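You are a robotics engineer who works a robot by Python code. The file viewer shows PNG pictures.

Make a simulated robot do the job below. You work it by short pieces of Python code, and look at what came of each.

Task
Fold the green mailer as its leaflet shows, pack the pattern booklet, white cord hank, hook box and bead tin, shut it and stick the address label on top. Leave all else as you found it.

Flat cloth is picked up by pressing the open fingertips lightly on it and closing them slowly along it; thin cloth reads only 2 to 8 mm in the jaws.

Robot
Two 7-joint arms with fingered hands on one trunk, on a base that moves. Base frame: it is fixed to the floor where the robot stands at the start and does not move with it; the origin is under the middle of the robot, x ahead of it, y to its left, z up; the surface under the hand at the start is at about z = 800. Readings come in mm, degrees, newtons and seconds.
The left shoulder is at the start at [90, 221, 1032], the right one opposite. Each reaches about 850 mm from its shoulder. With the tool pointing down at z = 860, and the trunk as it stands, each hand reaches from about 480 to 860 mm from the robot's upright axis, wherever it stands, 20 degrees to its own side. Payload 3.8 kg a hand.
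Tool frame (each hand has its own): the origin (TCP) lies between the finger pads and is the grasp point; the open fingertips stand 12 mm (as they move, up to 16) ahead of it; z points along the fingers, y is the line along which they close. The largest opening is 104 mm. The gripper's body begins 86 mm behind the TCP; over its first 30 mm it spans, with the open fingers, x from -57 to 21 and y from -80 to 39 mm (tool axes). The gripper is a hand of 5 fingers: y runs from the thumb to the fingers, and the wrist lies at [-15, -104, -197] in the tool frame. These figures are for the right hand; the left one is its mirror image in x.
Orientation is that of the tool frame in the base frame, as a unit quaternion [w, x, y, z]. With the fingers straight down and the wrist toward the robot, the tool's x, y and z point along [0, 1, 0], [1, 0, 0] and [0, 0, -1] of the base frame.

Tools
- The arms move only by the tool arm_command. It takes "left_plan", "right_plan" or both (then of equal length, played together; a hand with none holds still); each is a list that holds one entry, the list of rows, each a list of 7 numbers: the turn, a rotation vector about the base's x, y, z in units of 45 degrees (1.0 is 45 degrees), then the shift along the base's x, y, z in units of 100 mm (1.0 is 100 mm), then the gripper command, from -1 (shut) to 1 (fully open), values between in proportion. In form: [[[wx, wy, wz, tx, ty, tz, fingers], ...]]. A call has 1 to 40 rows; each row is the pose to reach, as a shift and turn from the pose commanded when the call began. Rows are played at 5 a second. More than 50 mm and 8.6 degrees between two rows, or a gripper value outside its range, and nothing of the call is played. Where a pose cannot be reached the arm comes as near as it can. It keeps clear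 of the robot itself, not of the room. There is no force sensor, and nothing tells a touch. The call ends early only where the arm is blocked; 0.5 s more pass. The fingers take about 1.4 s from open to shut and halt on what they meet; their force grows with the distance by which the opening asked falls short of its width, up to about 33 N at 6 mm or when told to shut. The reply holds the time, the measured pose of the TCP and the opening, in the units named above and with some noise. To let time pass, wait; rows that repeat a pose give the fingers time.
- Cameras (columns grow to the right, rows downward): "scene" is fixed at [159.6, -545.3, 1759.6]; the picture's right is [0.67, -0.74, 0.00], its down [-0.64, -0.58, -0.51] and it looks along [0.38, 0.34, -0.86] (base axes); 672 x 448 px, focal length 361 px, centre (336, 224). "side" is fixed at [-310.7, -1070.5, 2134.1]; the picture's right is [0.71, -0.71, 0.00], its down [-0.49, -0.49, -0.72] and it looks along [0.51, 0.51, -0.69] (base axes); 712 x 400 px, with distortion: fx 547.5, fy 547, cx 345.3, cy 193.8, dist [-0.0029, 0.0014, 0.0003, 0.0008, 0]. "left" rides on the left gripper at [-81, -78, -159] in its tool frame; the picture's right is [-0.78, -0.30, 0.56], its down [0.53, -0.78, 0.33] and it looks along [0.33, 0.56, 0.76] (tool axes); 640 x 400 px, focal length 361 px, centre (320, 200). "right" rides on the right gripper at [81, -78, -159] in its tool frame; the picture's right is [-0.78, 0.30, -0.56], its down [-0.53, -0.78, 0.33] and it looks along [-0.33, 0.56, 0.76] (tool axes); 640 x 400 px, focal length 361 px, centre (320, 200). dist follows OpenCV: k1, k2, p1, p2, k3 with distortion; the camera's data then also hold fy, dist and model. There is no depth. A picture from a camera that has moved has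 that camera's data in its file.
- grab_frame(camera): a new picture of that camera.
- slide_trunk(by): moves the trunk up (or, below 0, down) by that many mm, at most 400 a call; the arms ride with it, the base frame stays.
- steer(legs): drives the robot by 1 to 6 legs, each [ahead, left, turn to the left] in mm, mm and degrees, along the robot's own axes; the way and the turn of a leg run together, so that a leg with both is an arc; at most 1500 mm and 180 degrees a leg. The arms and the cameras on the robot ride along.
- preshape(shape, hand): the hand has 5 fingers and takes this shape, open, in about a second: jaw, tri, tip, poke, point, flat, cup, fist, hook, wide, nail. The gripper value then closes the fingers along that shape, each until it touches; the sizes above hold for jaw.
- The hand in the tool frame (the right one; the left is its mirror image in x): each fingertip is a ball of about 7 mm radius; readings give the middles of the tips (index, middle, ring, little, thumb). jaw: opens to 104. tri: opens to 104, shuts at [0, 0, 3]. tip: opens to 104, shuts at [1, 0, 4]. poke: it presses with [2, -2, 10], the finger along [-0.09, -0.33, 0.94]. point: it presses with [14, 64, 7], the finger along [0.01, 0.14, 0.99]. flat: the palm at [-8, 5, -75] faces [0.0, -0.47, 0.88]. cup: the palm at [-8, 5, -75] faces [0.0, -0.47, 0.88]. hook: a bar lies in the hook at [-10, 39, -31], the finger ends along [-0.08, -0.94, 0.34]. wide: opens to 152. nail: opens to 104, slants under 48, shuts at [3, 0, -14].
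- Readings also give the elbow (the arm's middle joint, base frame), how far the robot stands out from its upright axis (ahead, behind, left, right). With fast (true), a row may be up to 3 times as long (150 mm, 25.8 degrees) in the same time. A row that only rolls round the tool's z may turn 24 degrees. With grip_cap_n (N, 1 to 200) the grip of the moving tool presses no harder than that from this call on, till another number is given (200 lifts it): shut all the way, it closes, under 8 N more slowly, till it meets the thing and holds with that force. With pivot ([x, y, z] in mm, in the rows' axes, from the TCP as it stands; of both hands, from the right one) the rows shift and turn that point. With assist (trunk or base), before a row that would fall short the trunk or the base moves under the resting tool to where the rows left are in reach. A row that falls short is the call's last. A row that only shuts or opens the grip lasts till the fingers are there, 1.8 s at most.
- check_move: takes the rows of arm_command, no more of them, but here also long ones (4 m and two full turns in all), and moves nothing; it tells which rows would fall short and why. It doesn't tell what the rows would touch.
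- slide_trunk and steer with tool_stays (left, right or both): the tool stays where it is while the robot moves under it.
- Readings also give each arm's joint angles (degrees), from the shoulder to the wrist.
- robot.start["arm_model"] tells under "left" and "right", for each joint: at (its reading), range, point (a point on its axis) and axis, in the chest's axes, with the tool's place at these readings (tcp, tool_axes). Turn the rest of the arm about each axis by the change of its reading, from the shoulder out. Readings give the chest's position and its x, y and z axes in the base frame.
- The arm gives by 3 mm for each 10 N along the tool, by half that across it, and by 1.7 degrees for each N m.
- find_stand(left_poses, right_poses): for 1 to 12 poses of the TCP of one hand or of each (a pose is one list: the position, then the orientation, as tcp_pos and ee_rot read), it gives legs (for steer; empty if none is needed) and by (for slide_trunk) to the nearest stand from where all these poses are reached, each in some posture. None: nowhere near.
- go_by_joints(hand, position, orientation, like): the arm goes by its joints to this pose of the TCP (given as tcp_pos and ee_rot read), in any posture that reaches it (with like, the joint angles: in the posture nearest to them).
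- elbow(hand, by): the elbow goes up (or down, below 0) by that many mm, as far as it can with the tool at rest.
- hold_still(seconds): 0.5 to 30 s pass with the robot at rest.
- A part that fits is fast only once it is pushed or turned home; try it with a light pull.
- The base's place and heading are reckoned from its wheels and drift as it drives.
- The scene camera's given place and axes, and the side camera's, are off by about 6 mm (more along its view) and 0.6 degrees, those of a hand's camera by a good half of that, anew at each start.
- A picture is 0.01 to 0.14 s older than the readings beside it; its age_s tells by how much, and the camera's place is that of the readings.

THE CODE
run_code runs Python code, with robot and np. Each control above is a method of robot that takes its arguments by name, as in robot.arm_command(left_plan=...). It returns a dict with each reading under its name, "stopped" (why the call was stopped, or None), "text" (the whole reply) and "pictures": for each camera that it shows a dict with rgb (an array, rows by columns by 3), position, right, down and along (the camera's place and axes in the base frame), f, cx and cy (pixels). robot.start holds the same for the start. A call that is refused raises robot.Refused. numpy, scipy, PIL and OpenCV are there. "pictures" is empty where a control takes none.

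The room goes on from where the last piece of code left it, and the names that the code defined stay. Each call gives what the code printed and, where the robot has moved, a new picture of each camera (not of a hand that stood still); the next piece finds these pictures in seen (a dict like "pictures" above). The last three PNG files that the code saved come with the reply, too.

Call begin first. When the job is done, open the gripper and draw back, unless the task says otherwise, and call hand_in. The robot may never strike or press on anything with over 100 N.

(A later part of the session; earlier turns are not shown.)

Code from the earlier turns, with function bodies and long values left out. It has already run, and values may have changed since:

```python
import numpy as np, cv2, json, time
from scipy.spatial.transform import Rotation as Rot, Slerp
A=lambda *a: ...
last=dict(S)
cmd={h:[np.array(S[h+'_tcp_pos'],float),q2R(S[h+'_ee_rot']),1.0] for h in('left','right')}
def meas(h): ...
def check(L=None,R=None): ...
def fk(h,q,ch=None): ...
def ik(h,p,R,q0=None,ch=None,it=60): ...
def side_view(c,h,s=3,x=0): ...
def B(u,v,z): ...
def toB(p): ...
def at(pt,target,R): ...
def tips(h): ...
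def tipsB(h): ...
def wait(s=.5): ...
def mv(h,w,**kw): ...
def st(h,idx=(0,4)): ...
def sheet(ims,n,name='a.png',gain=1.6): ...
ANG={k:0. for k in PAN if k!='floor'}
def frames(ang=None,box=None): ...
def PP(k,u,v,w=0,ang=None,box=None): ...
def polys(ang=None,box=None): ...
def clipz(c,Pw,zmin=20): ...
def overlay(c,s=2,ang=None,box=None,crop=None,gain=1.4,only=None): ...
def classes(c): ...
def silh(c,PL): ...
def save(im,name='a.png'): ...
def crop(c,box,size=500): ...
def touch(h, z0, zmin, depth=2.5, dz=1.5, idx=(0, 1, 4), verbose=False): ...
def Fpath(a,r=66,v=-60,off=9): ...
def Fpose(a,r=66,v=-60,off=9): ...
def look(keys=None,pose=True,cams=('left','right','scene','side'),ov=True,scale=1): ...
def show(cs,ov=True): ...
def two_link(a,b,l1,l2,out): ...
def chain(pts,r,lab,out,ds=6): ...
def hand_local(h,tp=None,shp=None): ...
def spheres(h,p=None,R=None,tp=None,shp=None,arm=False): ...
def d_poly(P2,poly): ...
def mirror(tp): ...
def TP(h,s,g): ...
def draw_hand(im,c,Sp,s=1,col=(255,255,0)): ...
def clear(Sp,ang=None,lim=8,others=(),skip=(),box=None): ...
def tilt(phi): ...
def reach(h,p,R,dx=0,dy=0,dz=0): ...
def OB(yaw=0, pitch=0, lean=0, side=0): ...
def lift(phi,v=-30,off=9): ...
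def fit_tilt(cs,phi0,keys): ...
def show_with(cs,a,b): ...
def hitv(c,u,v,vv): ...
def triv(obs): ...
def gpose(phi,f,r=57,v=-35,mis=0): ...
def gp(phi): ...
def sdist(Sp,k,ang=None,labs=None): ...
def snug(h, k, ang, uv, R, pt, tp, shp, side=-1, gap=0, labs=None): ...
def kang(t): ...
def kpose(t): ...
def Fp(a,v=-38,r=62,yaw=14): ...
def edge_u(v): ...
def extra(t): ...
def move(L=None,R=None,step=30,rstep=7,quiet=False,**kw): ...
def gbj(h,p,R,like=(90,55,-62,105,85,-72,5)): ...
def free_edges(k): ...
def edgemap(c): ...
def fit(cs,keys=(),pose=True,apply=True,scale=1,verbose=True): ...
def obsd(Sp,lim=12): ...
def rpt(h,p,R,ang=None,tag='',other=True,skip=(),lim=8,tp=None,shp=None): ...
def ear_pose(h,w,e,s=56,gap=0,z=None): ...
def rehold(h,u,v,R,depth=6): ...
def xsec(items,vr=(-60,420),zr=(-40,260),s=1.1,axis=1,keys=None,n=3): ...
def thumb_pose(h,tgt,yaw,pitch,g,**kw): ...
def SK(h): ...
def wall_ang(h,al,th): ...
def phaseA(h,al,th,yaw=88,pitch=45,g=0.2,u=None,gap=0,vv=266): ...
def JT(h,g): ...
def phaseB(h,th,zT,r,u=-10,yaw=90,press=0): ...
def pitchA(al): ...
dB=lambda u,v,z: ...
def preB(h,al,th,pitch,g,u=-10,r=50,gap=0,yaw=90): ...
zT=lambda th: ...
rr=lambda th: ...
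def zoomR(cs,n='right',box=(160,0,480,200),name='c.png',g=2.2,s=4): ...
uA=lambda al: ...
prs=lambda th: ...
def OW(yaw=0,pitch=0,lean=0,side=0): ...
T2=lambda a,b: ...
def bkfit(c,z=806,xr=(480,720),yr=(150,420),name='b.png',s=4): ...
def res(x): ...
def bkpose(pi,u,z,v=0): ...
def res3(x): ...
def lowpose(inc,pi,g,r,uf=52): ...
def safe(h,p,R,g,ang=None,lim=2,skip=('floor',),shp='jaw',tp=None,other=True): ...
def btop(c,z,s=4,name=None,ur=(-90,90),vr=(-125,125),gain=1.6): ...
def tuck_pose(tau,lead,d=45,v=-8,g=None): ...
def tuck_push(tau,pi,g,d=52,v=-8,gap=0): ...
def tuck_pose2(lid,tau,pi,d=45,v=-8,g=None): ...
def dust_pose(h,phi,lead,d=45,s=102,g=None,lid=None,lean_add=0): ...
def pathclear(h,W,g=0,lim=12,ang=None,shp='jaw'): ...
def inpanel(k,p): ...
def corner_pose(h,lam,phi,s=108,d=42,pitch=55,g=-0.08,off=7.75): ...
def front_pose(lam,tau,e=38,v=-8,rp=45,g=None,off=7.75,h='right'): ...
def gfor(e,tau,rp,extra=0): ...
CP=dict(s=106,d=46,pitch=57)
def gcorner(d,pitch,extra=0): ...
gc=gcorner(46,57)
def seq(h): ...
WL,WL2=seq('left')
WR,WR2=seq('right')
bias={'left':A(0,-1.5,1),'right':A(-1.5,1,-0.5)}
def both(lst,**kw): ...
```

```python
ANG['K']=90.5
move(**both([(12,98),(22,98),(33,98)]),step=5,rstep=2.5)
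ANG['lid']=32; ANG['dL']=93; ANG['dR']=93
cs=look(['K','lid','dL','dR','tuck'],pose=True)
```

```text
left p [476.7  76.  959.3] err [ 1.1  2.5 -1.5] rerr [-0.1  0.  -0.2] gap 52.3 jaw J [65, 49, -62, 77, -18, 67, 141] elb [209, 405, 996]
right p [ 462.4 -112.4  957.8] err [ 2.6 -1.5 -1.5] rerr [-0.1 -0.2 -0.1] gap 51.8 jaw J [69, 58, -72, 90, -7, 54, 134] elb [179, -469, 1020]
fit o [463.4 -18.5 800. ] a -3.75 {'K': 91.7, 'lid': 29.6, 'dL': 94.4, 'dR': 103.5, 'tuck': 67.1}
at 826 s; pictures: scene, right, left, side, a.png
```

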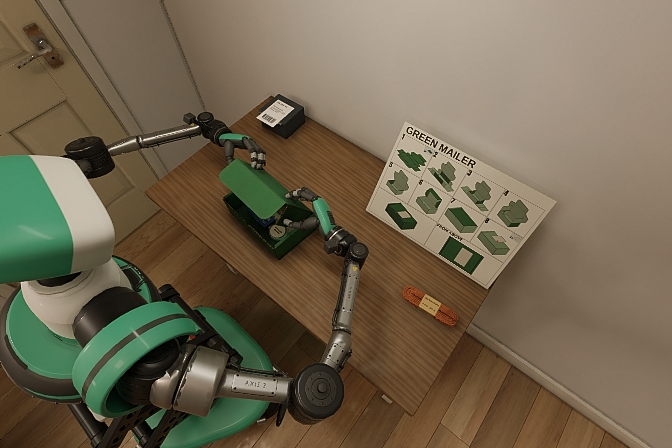

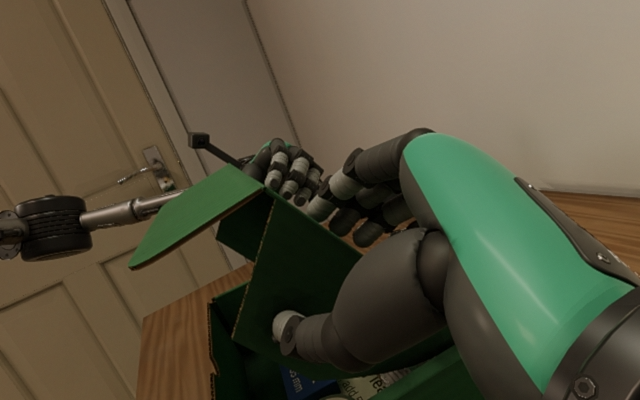

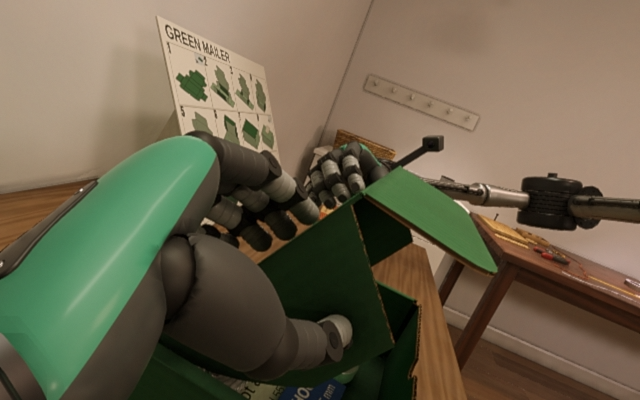

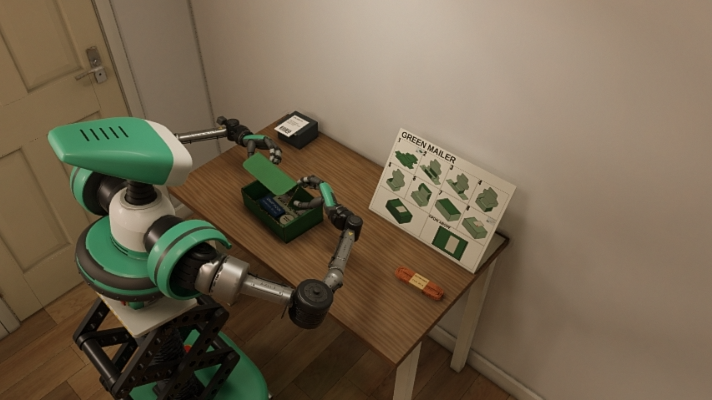

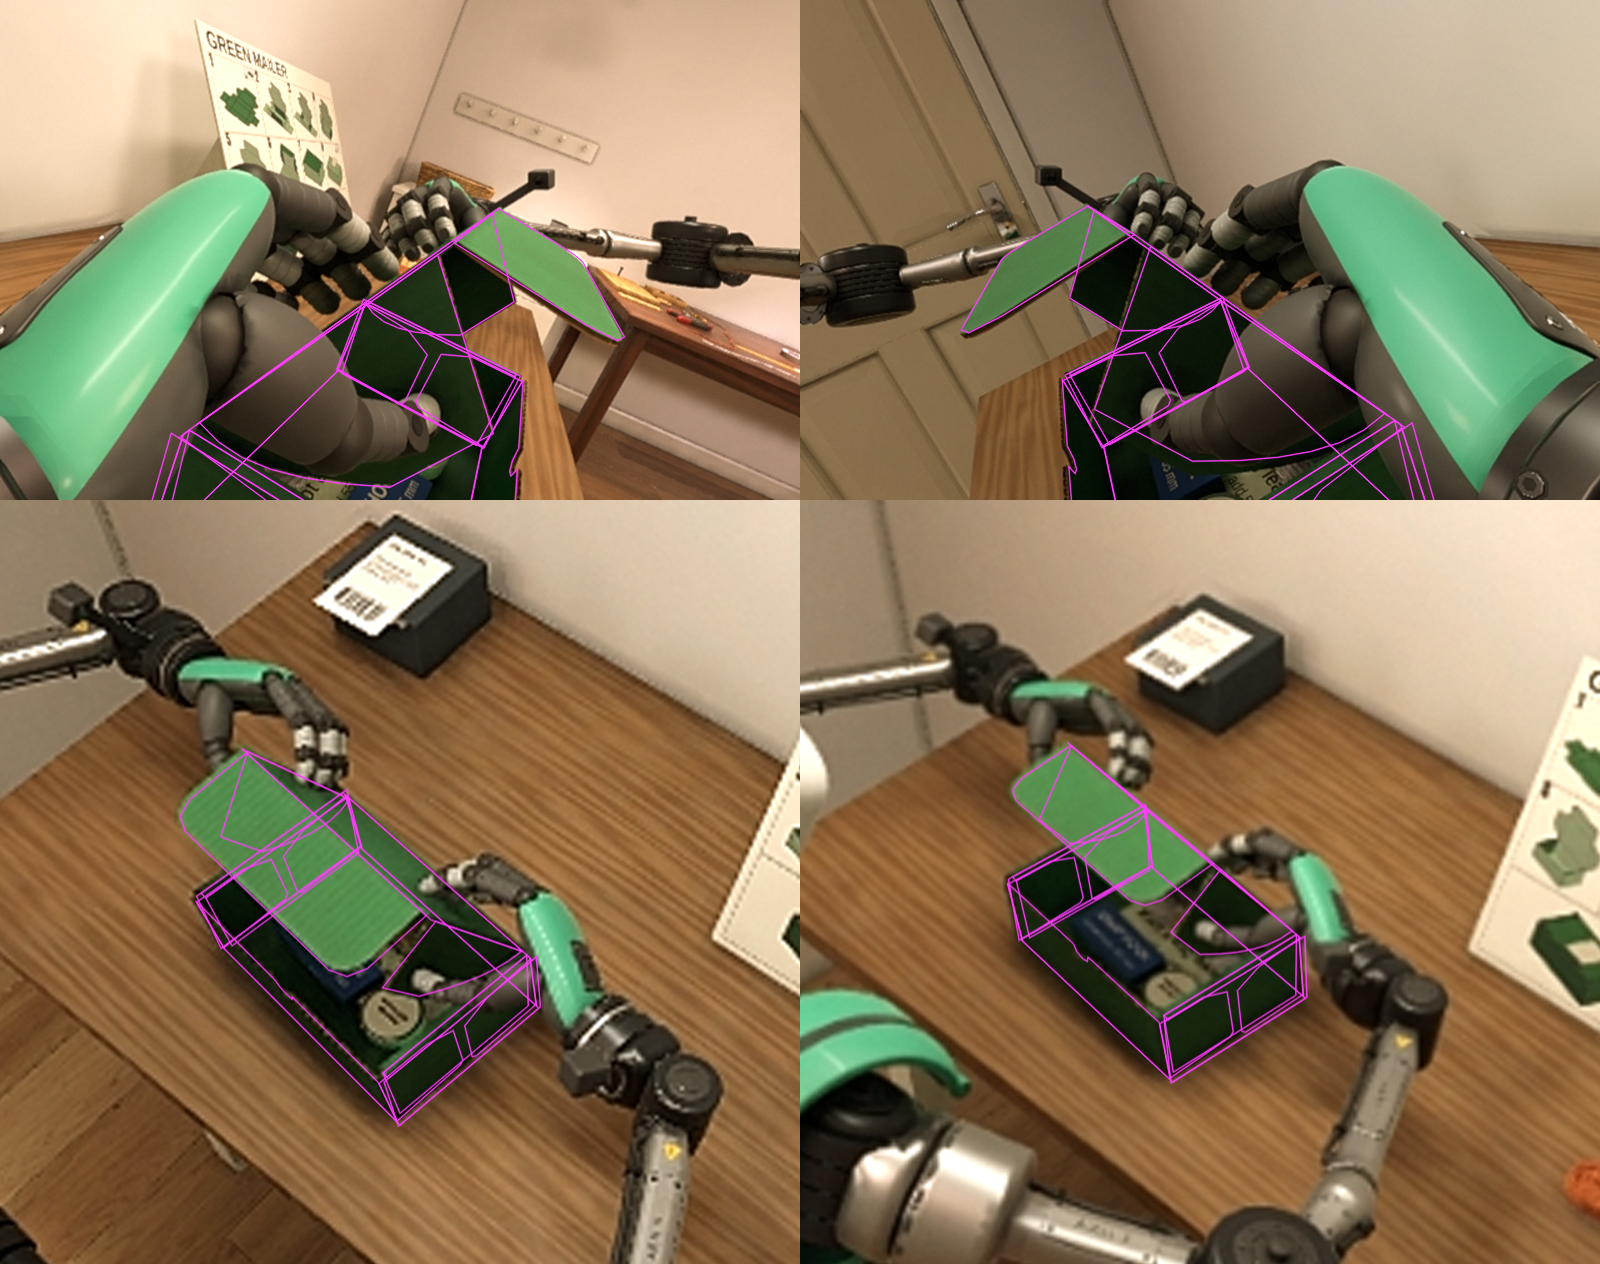

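```python
ANG['K']=91
def both2(lst,**kw):
    out={}
    for h in ('left','right'):
        out[h]=[]
        for lam,pl,pr in lst:
            p,R,g=corner_pose(h,lam,pl if h=='left' else pr,g=gc,**{**CP,**kw}); out[h].append((p+bias[h],R,g))
    return dict(L=out['left'],R=out['right'])
move(**both2([(35,96,93),(45,95,91),(57,94,90)]),step=5,rstep=2.5)
ANG['lid']=54; ANG['dL']=92; ANG['dR']=93
cs=look(['K','lid','dL','dR','tuck'],pose=True)
```

```text
left p [447.1  80.9 922.2] err [ 1.   2.5 -2.2] rerr [0.  0.1 0.2] gap 51.5 jaw J [56, 53, -56, 85, -19, 66, 115] elb [182, 419, 980]
right p [ 433.2 -116.7  923.3] err [ 1.3 -0.7  0. ] rerr [-0.1  0.1 -0.2] gap 51.8 jaw J [60, 60, -66, 94, -8, 55, 107] elb [150, -479, 1006]
fit o [458.9 -19.7 800. ] a -4.47 {'K': 90.4, 'lid': 55.0, 'dL': 99.1, 'dR': 104.5, 'tuck': 67.9}
at 829 s; pictures: scene, right, left, side, a.png
```

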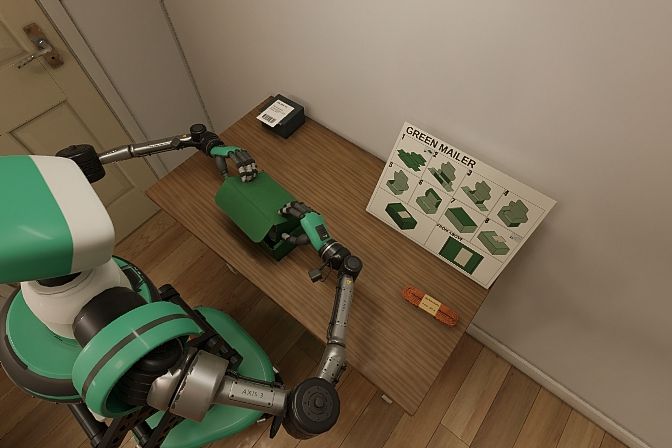

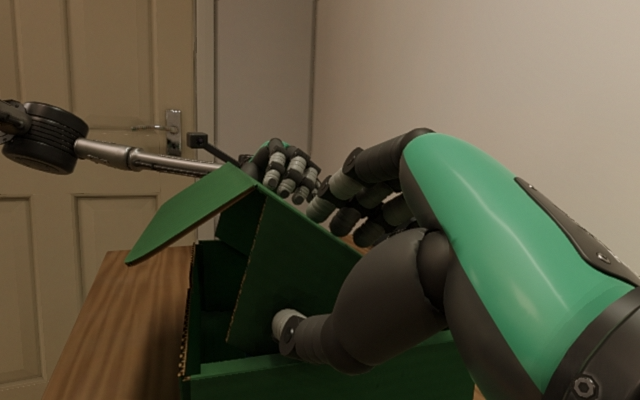

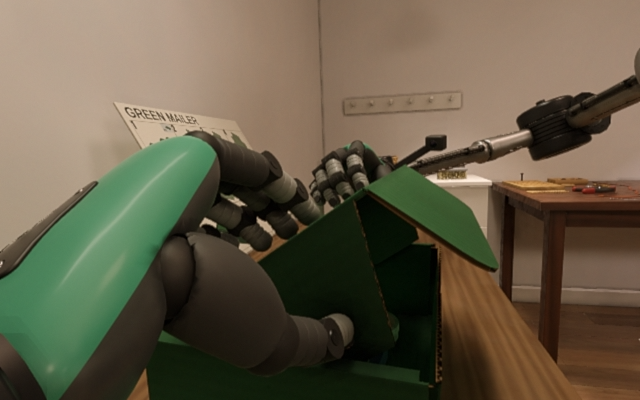

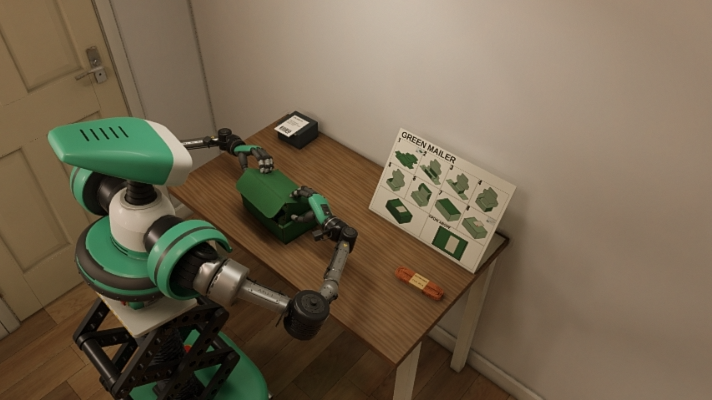

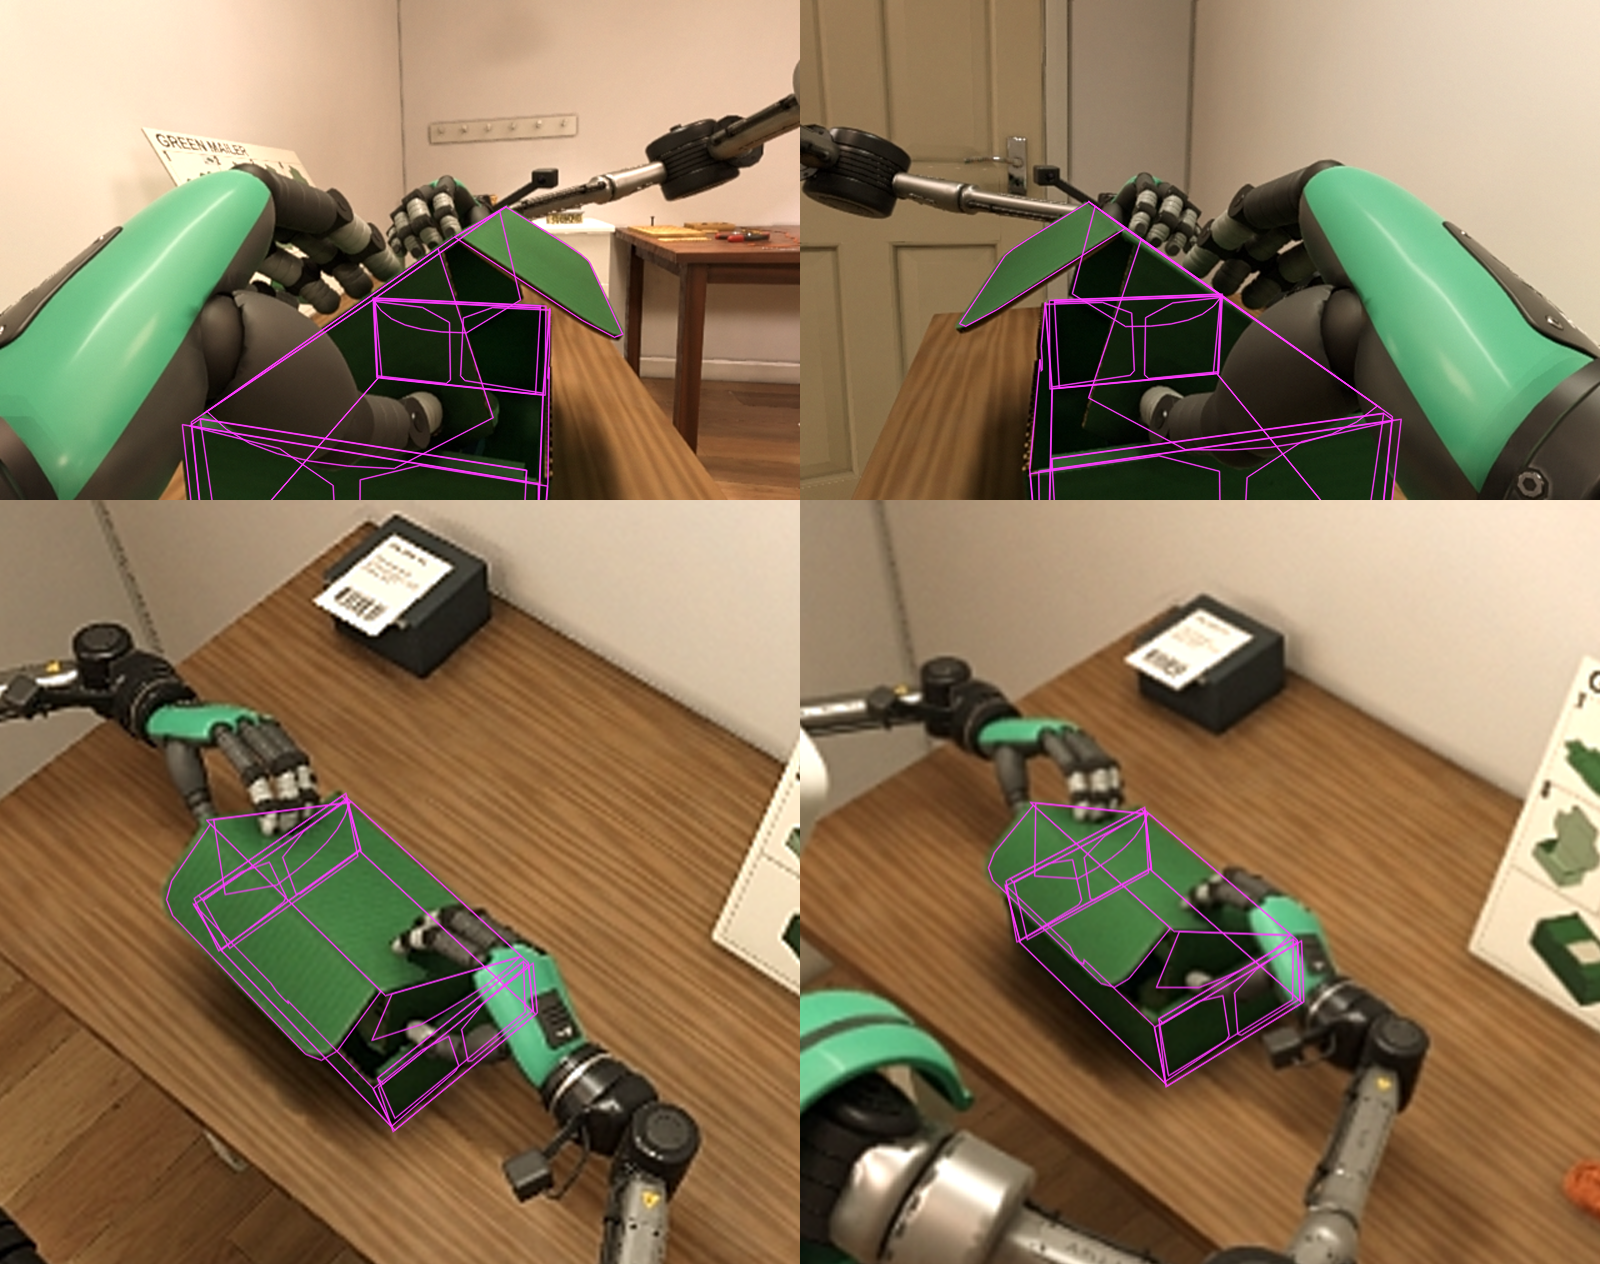

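```python
ANG['dL']=88; ANG['dR']=88
move(L=(cmd['left'][0]+dB(0,8,0),None,None),R=(cmd['right'][0]+dB(0,-8,0),None,None),step=4)
pr=cmd['right'][0]; Rr=cmd['right'][1]
move(R=[(pr+dB(5,-18,12),Rr,0.1),(pr+dB(10,-70,50),Rr,0.1)],step=12)
cs=look(['K','lid','tuck'],pose=True)
```

```text
left p [447.8  88.5 922. ] err [ 1.1  2.2 -2.4] rerr [0.  0.2 0.2] gap 51.5 jaw J [56, 53, -55, 84, -18, 67, 115] elb [177, 422, 981]
right p [ 432.3 -124.5  922.7] err [ 1.  -0.6 -0.6] rerr [-0.2  0.2 -0.1] gap 51.1 jaw J [60, 61, -66, 94, -8, 56, 107] elb [146, -484, 1008]
right p [ 437.5 -196.1  971.8] err [ 1.7 -1.6 -1.5] rerr [-0.2  0.1 -0.3] gap 56.4 jaw J [63, 68, -63, 91, -6, 65, 113] elb [130, -501, 1035]
fit o [457.2 -17.1 800. ] a -4.52 {'K': 90.6, 'lid': 54.9, 'tuck': 68.5}
at 832 s; pictures: scene, right, left, side, a.png
```

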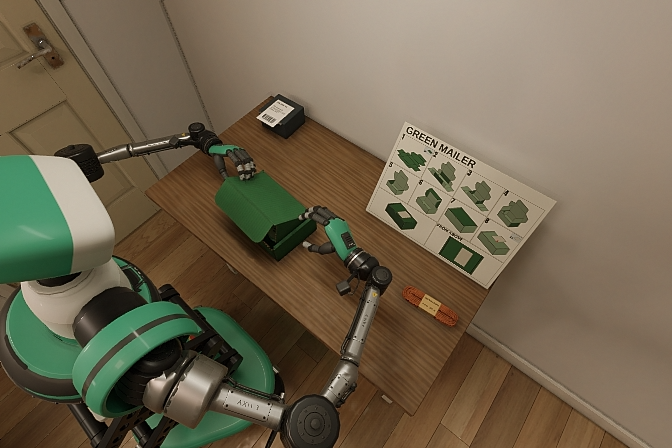

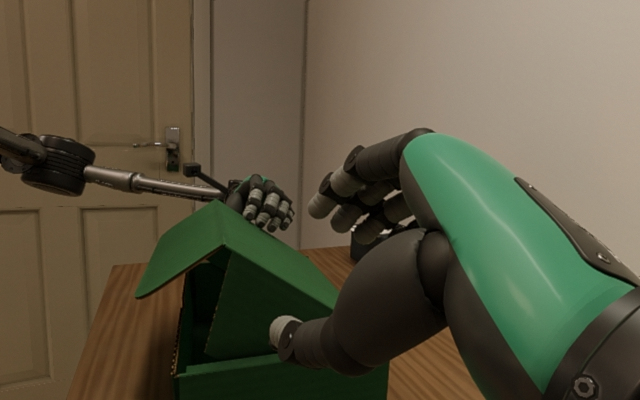

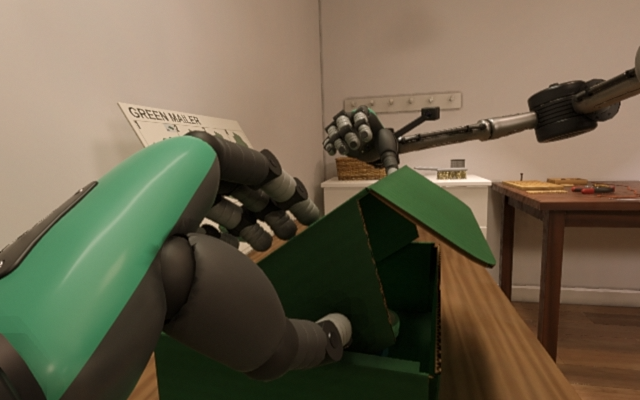

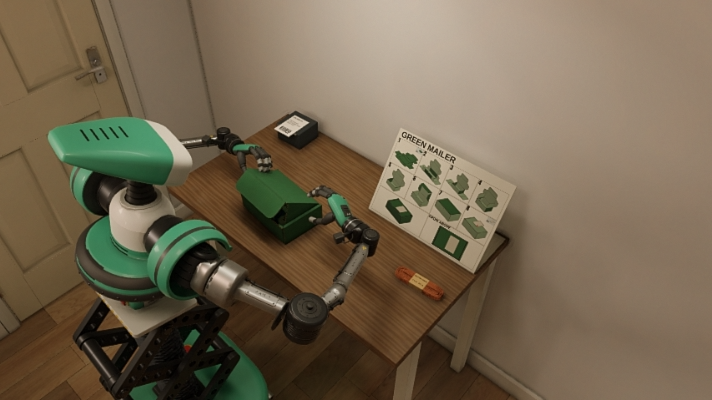

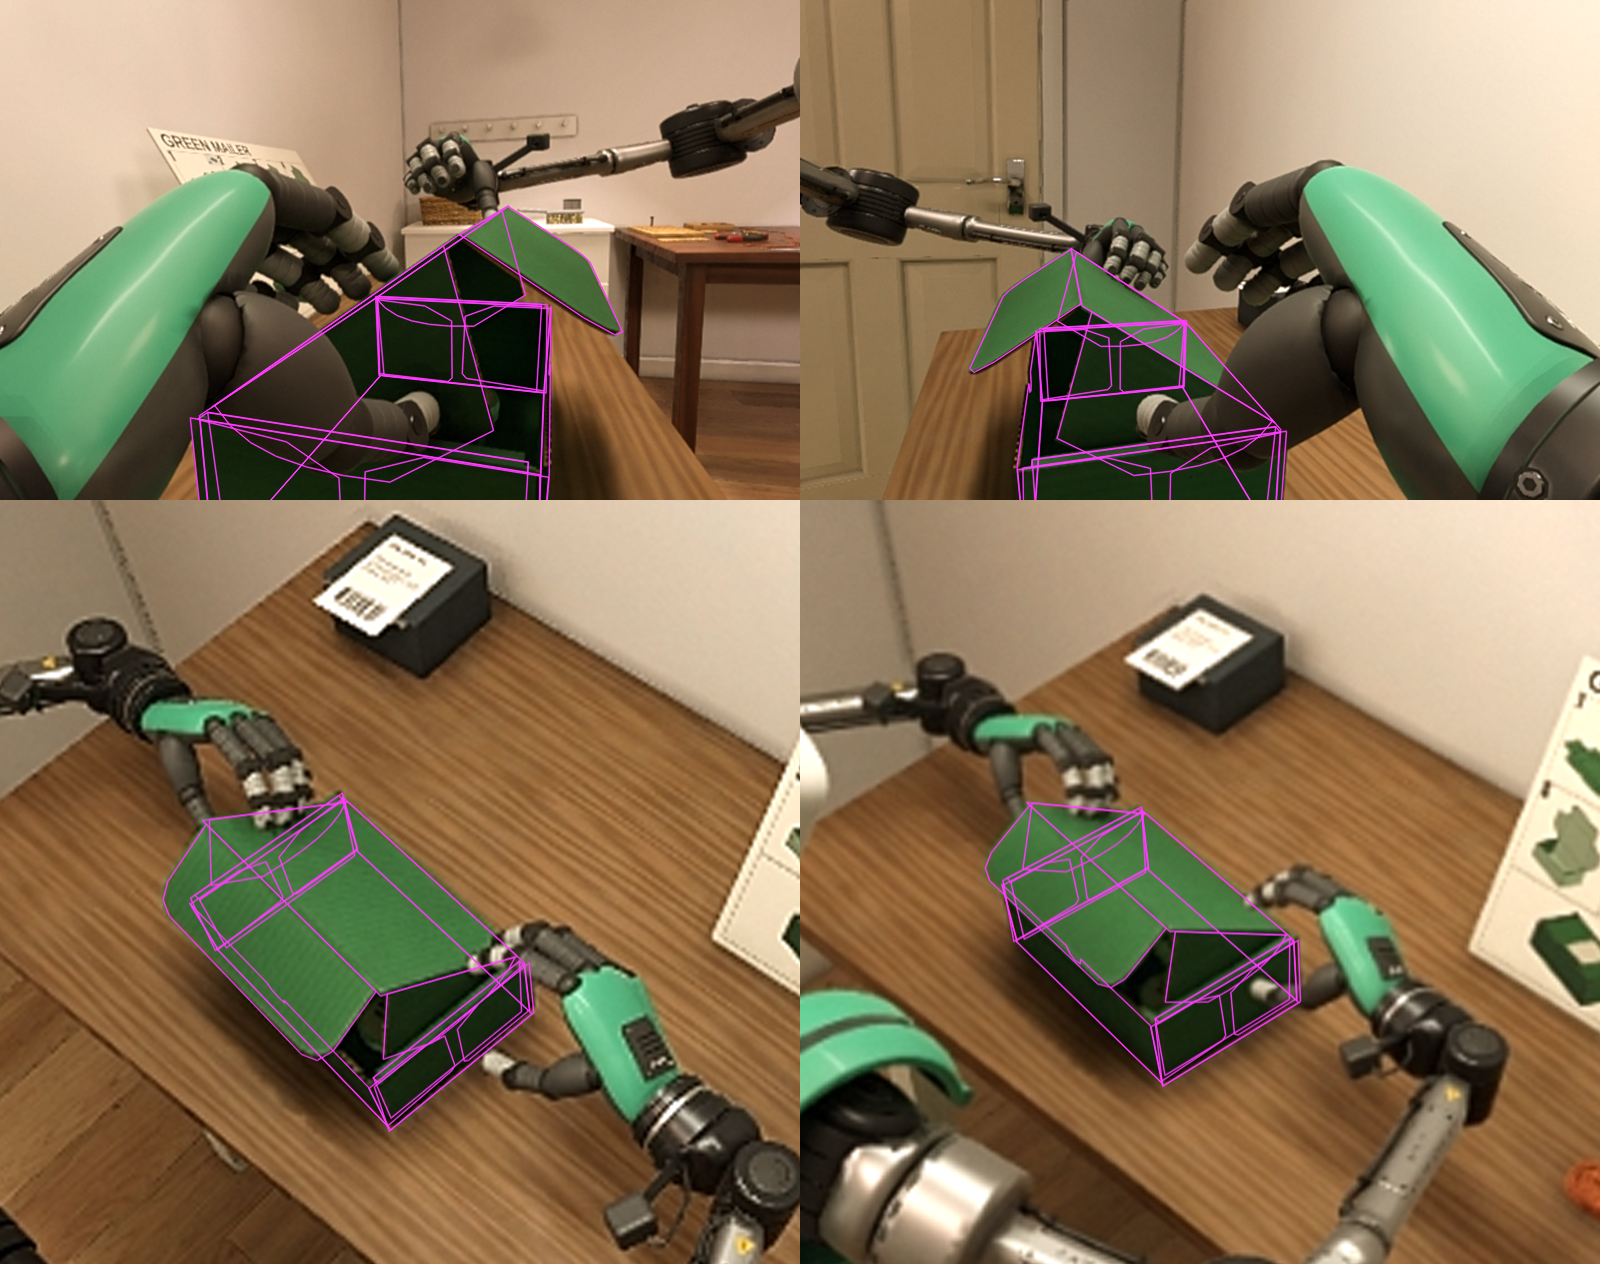

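```python
q0=np.array(last['right_joint angles'],float)
pT,RT=B(0,-170,260),OB(15,25)
qT,e,er,_=ik('right',pT,RT,[100,45,-75,100,60,-90,90],it=100); print(qT.round(),e,er)
pS=cmd['right'][0]+dB(0,-40,70); RS=cmd['right'][1]
qS,e,er,_=ik('right',pS,RS,q0,it=100); print(qS.round(),e)
for t in np.linspace(0,1,9):
    pp,RR,pts,axs=fk('right',qS+(qT-qS)*t,None)
    Sp=spheres('right',pp,Rot.from_matrix(RR),JT('right',0.1),'jaw')
    print(round(t,2),toB(pp).round(),clear(Sp,lim=40,others=[spheres('left')]),obsd(Sp),Sp[:,0].max().round())
g_f=gfor(38,106,45)
WF=[front_pose(55,68,g=g_f,off=40),front_pose(55,68,g=g_f),front_pose(56,88,g=g_f),front_pose(57,108,g=g_f),front_pose(68,100,g=g_f)]
r=check(R=[(pS,RS,0.1),(B(0,-200,260),OB(50,40,lean=15),0.1),(pT,RT,0.1)]+WF)
```

```text
[100.  75. -69. 141.  53. -68.  61.] 0.06723707809518434 0.01824832191564382
[ 71.  74. -62.  91.  -4.  70. 120.] 0.0016827142596027704
0.0 [  -7. -218.  243.]   501.0
0.12 [  30. -185.  290.]   529.0
0.25 [  59. -162.  329.]   556.0
0.38 [  81. -148.  355.]   574.0
0.5 [  92. -140.  363.]   581.0
0.62 [  91. -137.  354.]   575.0
0.75 [  75. -139.  330.]   558.0
0.88 [  45. -149.  296.]   527.0
1.0 [   0. -170.  260.]   482.0
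right hand would fall short: row 3, 4, 5, 6, 7, 8 (row 3: joint 5, 7 at its end (1 is at the shoulder); short by 6.0 mm and 6.0 degrees; another posture of the arm reaches the last pose; with assist the robot looks for a place from which the rows are in reach)
right fingertips at the last pose, as now bent (base frame): [[443.0, -18.0, 926.0], [442.0, -35.0, 927.0], [440.0, -51.0, 929.0], [436.0, -66.0, 942.0], [376.0, -19.0, 899.0]]
at 832 s; pictures: scene, side
```

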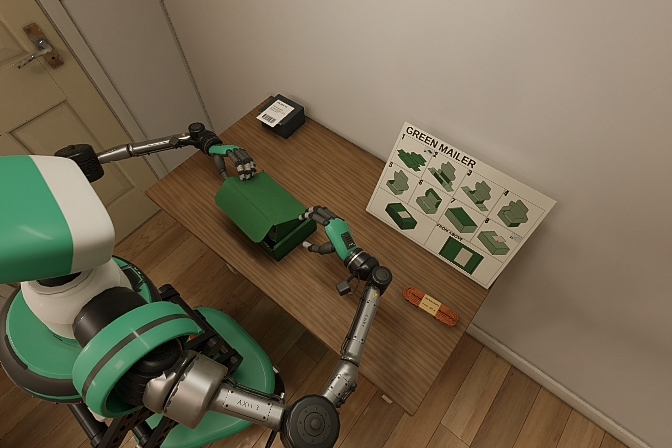

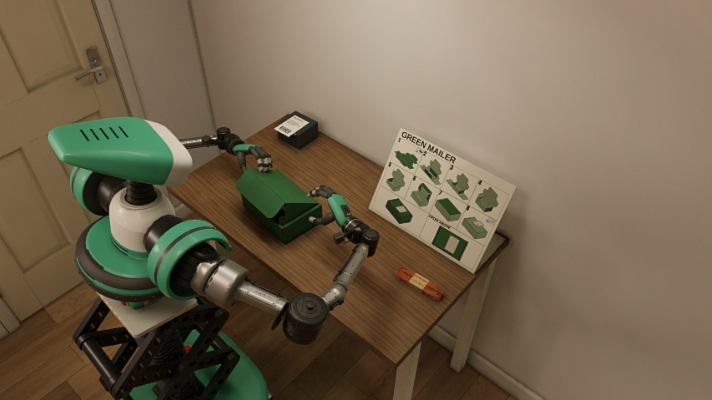

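```python
pT,RT=B(0,-100,270),OB(12,20)
qT,e,er,_=ik('right',pT,RT,[100,45,-75,100,60,-90,90],it=100); print(qT.round(),e,er)
for t in np.linspace(0,1,7):
    pp,RR,pts,axs=fk('right',qS+(qT-qS)*t,None)
    Sp=spheres('right',pp,Rot.from_matrix(RR),JT('right',0.1),'jaw')
    print(round(t,2),toB(pp).round(),clear(Sp,lim=40,others=[spheres('left')]),obsd(Sp),Sp[:,0].max().round())
move(R=(pS,RS,0.1),step=25)
gbj('right',pT,RT,like=[float(x) for x in qT.round()])
r=check(R=WF)
cs=look(['K','lid','tuck'],pose=True)
```

```text
[109.  55. -75. 133.  55. -83.  70.] 0.018304320829761706 0.004861495059676817
0.0 [  -7. -218.  243.]   501.0
0.17 [  52. -158.  310.]   552.0
0.33 [  93. -118.  358.]   591.0
0.5 [110. -88. 373.]   605.0
0.67 [101. -69. 354.]   592.0
0.83 [ 62. -69. 313.]   551.0
1.0 [   0. -100.  270.]   490.0
right p [ 435.1 -235.3 1043.4] err [ 2.4 -0.9  0.1] rerr [-0.2  0.1 -0.3] gap 56.4 jaw J [71, 73, -62, 90, -4, 70, 121] elb [118, -510, 1065]
[] None
right p [ 448.1 -117.7 1069.9] err [0. 0. 0.] rerr [0. 0. 0.] gap 56.4 jaw J [108, 55, -73, 133, 55, -84, 70] elb [206, -462, 1135]
every row is in reach
right fingertips at the last pose, as now bent (base frame): [[443.0, -17.0, 927.0], [442.0, -34.0, 928.0], [440.0, -50.0, 930.0], [436.0, -64.0, 943.0], [376.0, -18.0, 899.0]]
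fit o [457.5 -18.8 800. ] a -4.55 {'K': 91.4, 'lid': 53.6, 'tuck': 69.6}
at 837 s; pictures: scene, right, side, a.png
```

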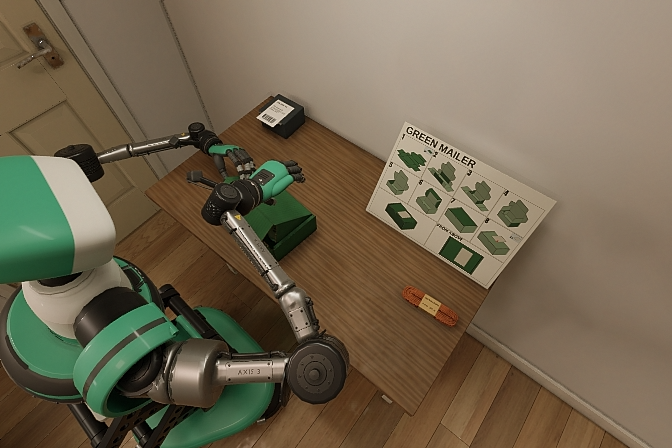

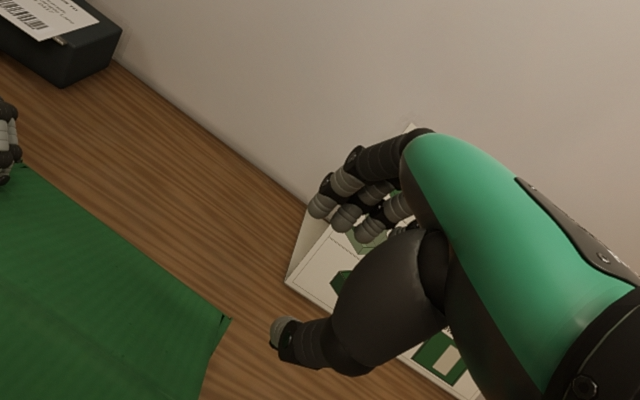

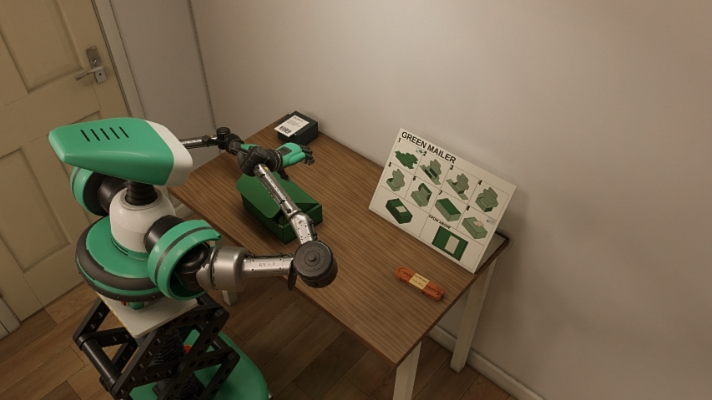

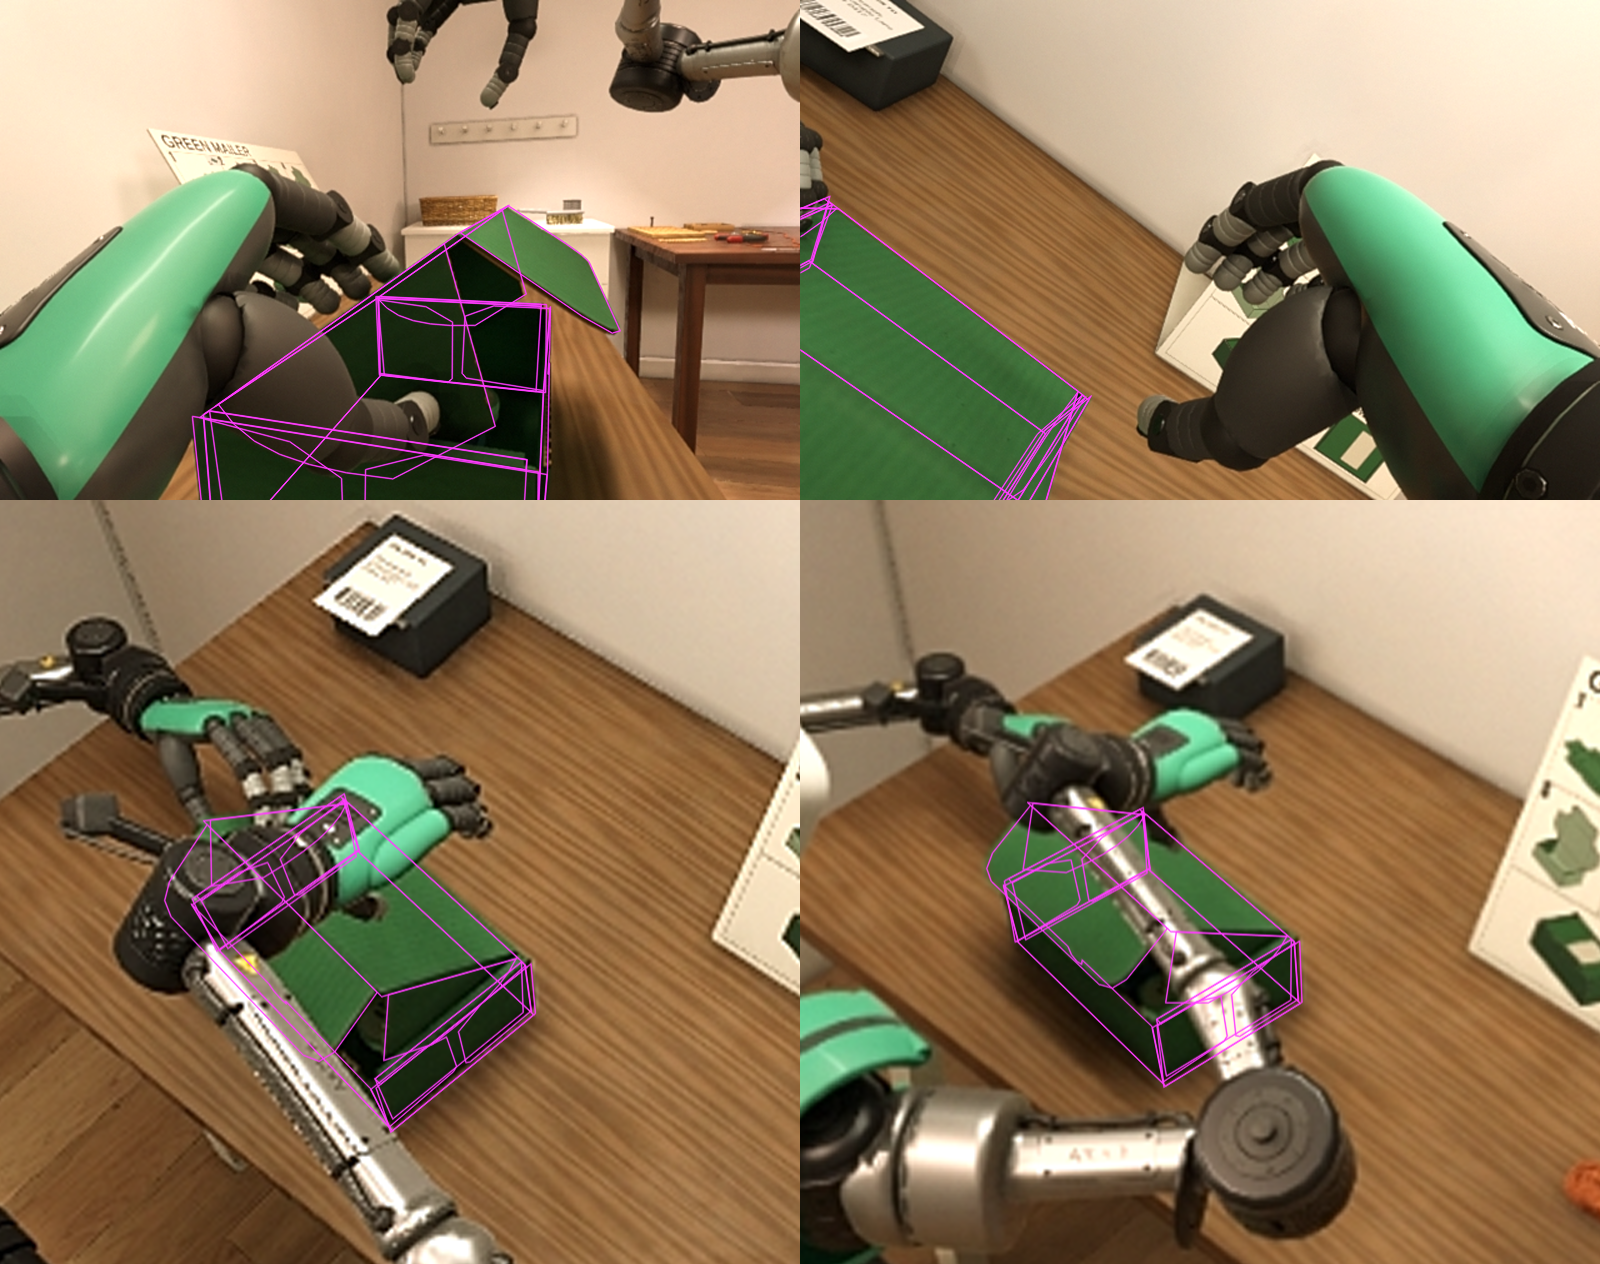

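```python
def squeeze_pose(lam,tau,e=38,sf=112,v=0,offT=7.75,offF=7.75):
    ang={'tuck':tau,'lid':lam+90-ANG['K']}
    T=PP('tuck',305.5+e,v,-offT,ang=ang); Fp=PP('lid',156+sf,v,-offF,ang=ang)
    dv=toB(Fp)-toB(T); pitch=np.degrees(np.arctan2(dv[2],dv[0])); g=(np.linalg.norm(dv)/2-6.45)/26.1-1
    R=OB(0,pitch); return at(A(*JT('right',g)[4]),T,R),R,g
ANG['K']=91; ANG['lid']=54.2; ANG['tuck']=69
items=[]
for lam,tau,oT,oF in [(55,69,18,14),(55,69,7.75,7.75),(55,90,7.75,7.75),(56,110,7.75,7.75),(62,110,7.75,7.75),(69,104,7.75,7.75)]:
    p,R,g=squeeze_pose(lam,tau,offT=oT,offF=oF); a={'tuck':tau,'lid':lam+90-ANG['K']}
    rpt('right',p,R,ang=a,tag=f'{lam} {tau} g{g:.2f} {toB(p).round()} tip {toB(PP("tuck",379,0,ang=a)).round()}',tp=JT('right',g),shp='jaw',lim=12)
    items.append(([spheres('right',p,R,JT('right',g),'jaw')],a,f'{lam} {tau}'))
xsec(items,vr=(-240,140),zr=(-10,360),axis=0,keys=['floor','F','K','lid','tuck','dL'])
p,R,g=squeeze_pose(55,69,offT=18,offF=14)
W=[(p+A(0,0,70),R,g),(p,R,g)]
pathclear('right',W,lim=8)
r=check(R=W+[squeeze_pose(*a) for a in [(55,69),(55,90),(56,110),(69,104)]])
```

```text
55 69 g0.29 [-48.   0. 161.] tip [-108.    0.  125.] ok[113, 28, -90, 119, 67, -92, 94] index-lid-:5 middle-lid-:5 ring-lid-:9 thumb-tuck-:9 
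55 69 g0.11 [-48.   0. 154.] tip [-108.    0.  125.] ok[111, 28, -91, 121, 63, -93, 96] index-lid-:-1 middle-lid-:-1 ring-lid-:3 thumb-tuck-:-1 
55 90 g-0.01 [-44.   0. 148.] tip [-90.   0. 106.] ok[109, 27, -93, 126, 50, -96, 101] index-lid-:-1 middle-lid-:-1 ring-lid-:3 thumb-tuck-:-1 
56 110 g-0.17 [-40.   0. 142.] tip [-67.   0.  93.] ok[106, 26, -97, 130, 34, -102, 105] index-lid-:-1 middle-lid-:-1 ring-lid-:2 little-lid-:10 thumb-tuck-:-1 
62 110 g-0.17 [-46.   0. 130.] tip [-67.  -0.  78.] ok[107, 23, -104, 132, 27, -104, 111] index-lid-:-1 middle-lid-:-1 ring-lid-:2 little-lid-:10 thumb-tuck-:-1 
69 104 g-0.12 [-53.   0. 115.] tip [-73.  -0.  61.] ok[81, 25, -92, 133, 1, -112, 93] index-lid-:-1 middle-lid-:-1 ring-lid-:2 little-lid-:11 thumb-tuck-:-1 
12 [-48.   0. 161.] index-lid-:6 middle-lid-:6
every row is in reach
right fingertips at the last pose, as now bent (base frame): [[438.0, -10.0, 930.0], [437.0, -27.0, 932.0], [435.0, -43.0, 933.0], [429.0, -57.0, 946.0], [376.0, -11.0, 893.0]]
at 837 s; pictures: scene, side, b.png
```

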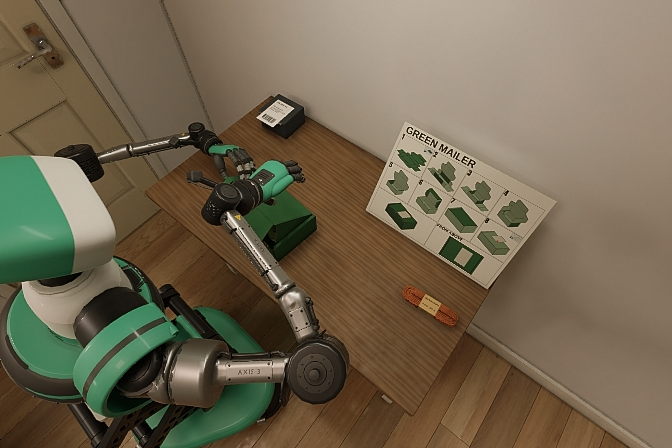

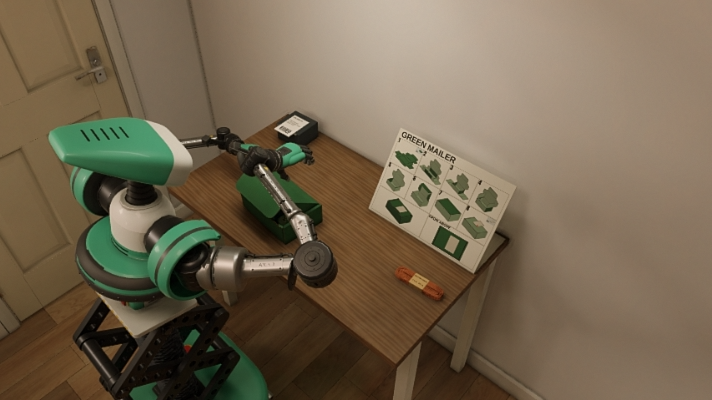

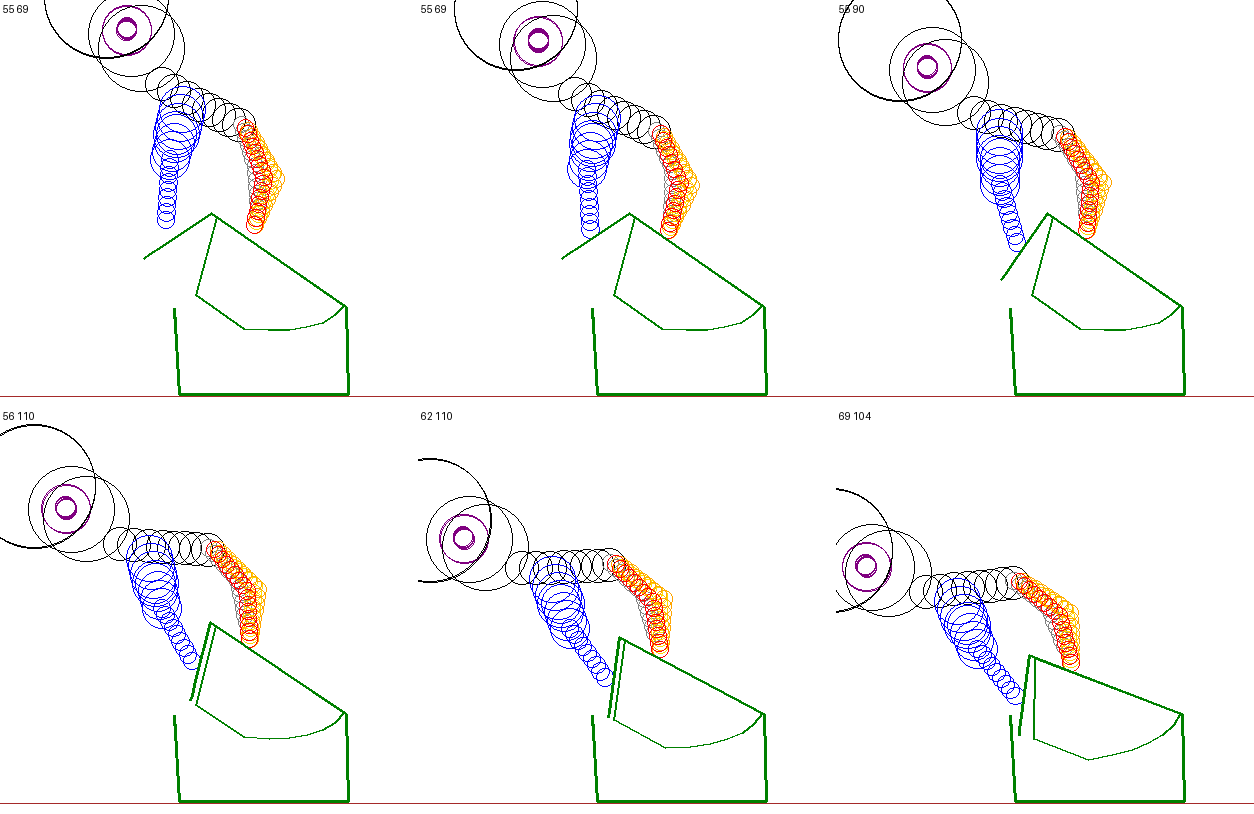

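```python
move(R=W,step=20)
bR=cmd['right'][0]-meas('right')[0]; print(bR)
def sq(*a,**k):
    p,R,g=squeeze_pose(*a,**k); return (p+bR,R,g)
move(R=[sq(55,69),sq(55,82),sq(55,95),sq(55.5,108)],step=9,rstep=8)
ANG['tuck']=105
cs=look(['K','lid','tuck'],pose=True)
print(toB(PP('tuck',379,0)).round(1))
```

```text
right p [410.7 -12.6 962.5] err [1.5 2.1 1.5] rerr [-0.2 -0.3  0.1] gap 65.8 jaw J [106, 27, -84, 119, 63, -98, 92] elb [291, -345, 1134]
[-1.46467681 -2.13073226 -1.45638423]
right p [417.2 -15.7 942.9] err [1.4 1.8 0.9] rerr [-0.1 -0.5  0.2] gap 44.7 jaw J [107, 26, -97, 130, 36, -100, 105] elb [290, -343, 1130]
fit o [477.4 -14.9 800. ] a -0.77 {'K': 90.4, 'lid': 59.7, 'tuck': 79.5}
[-101.3   -0.    98.9]
at 841 s; pictures: scene, right, side, a.png
```

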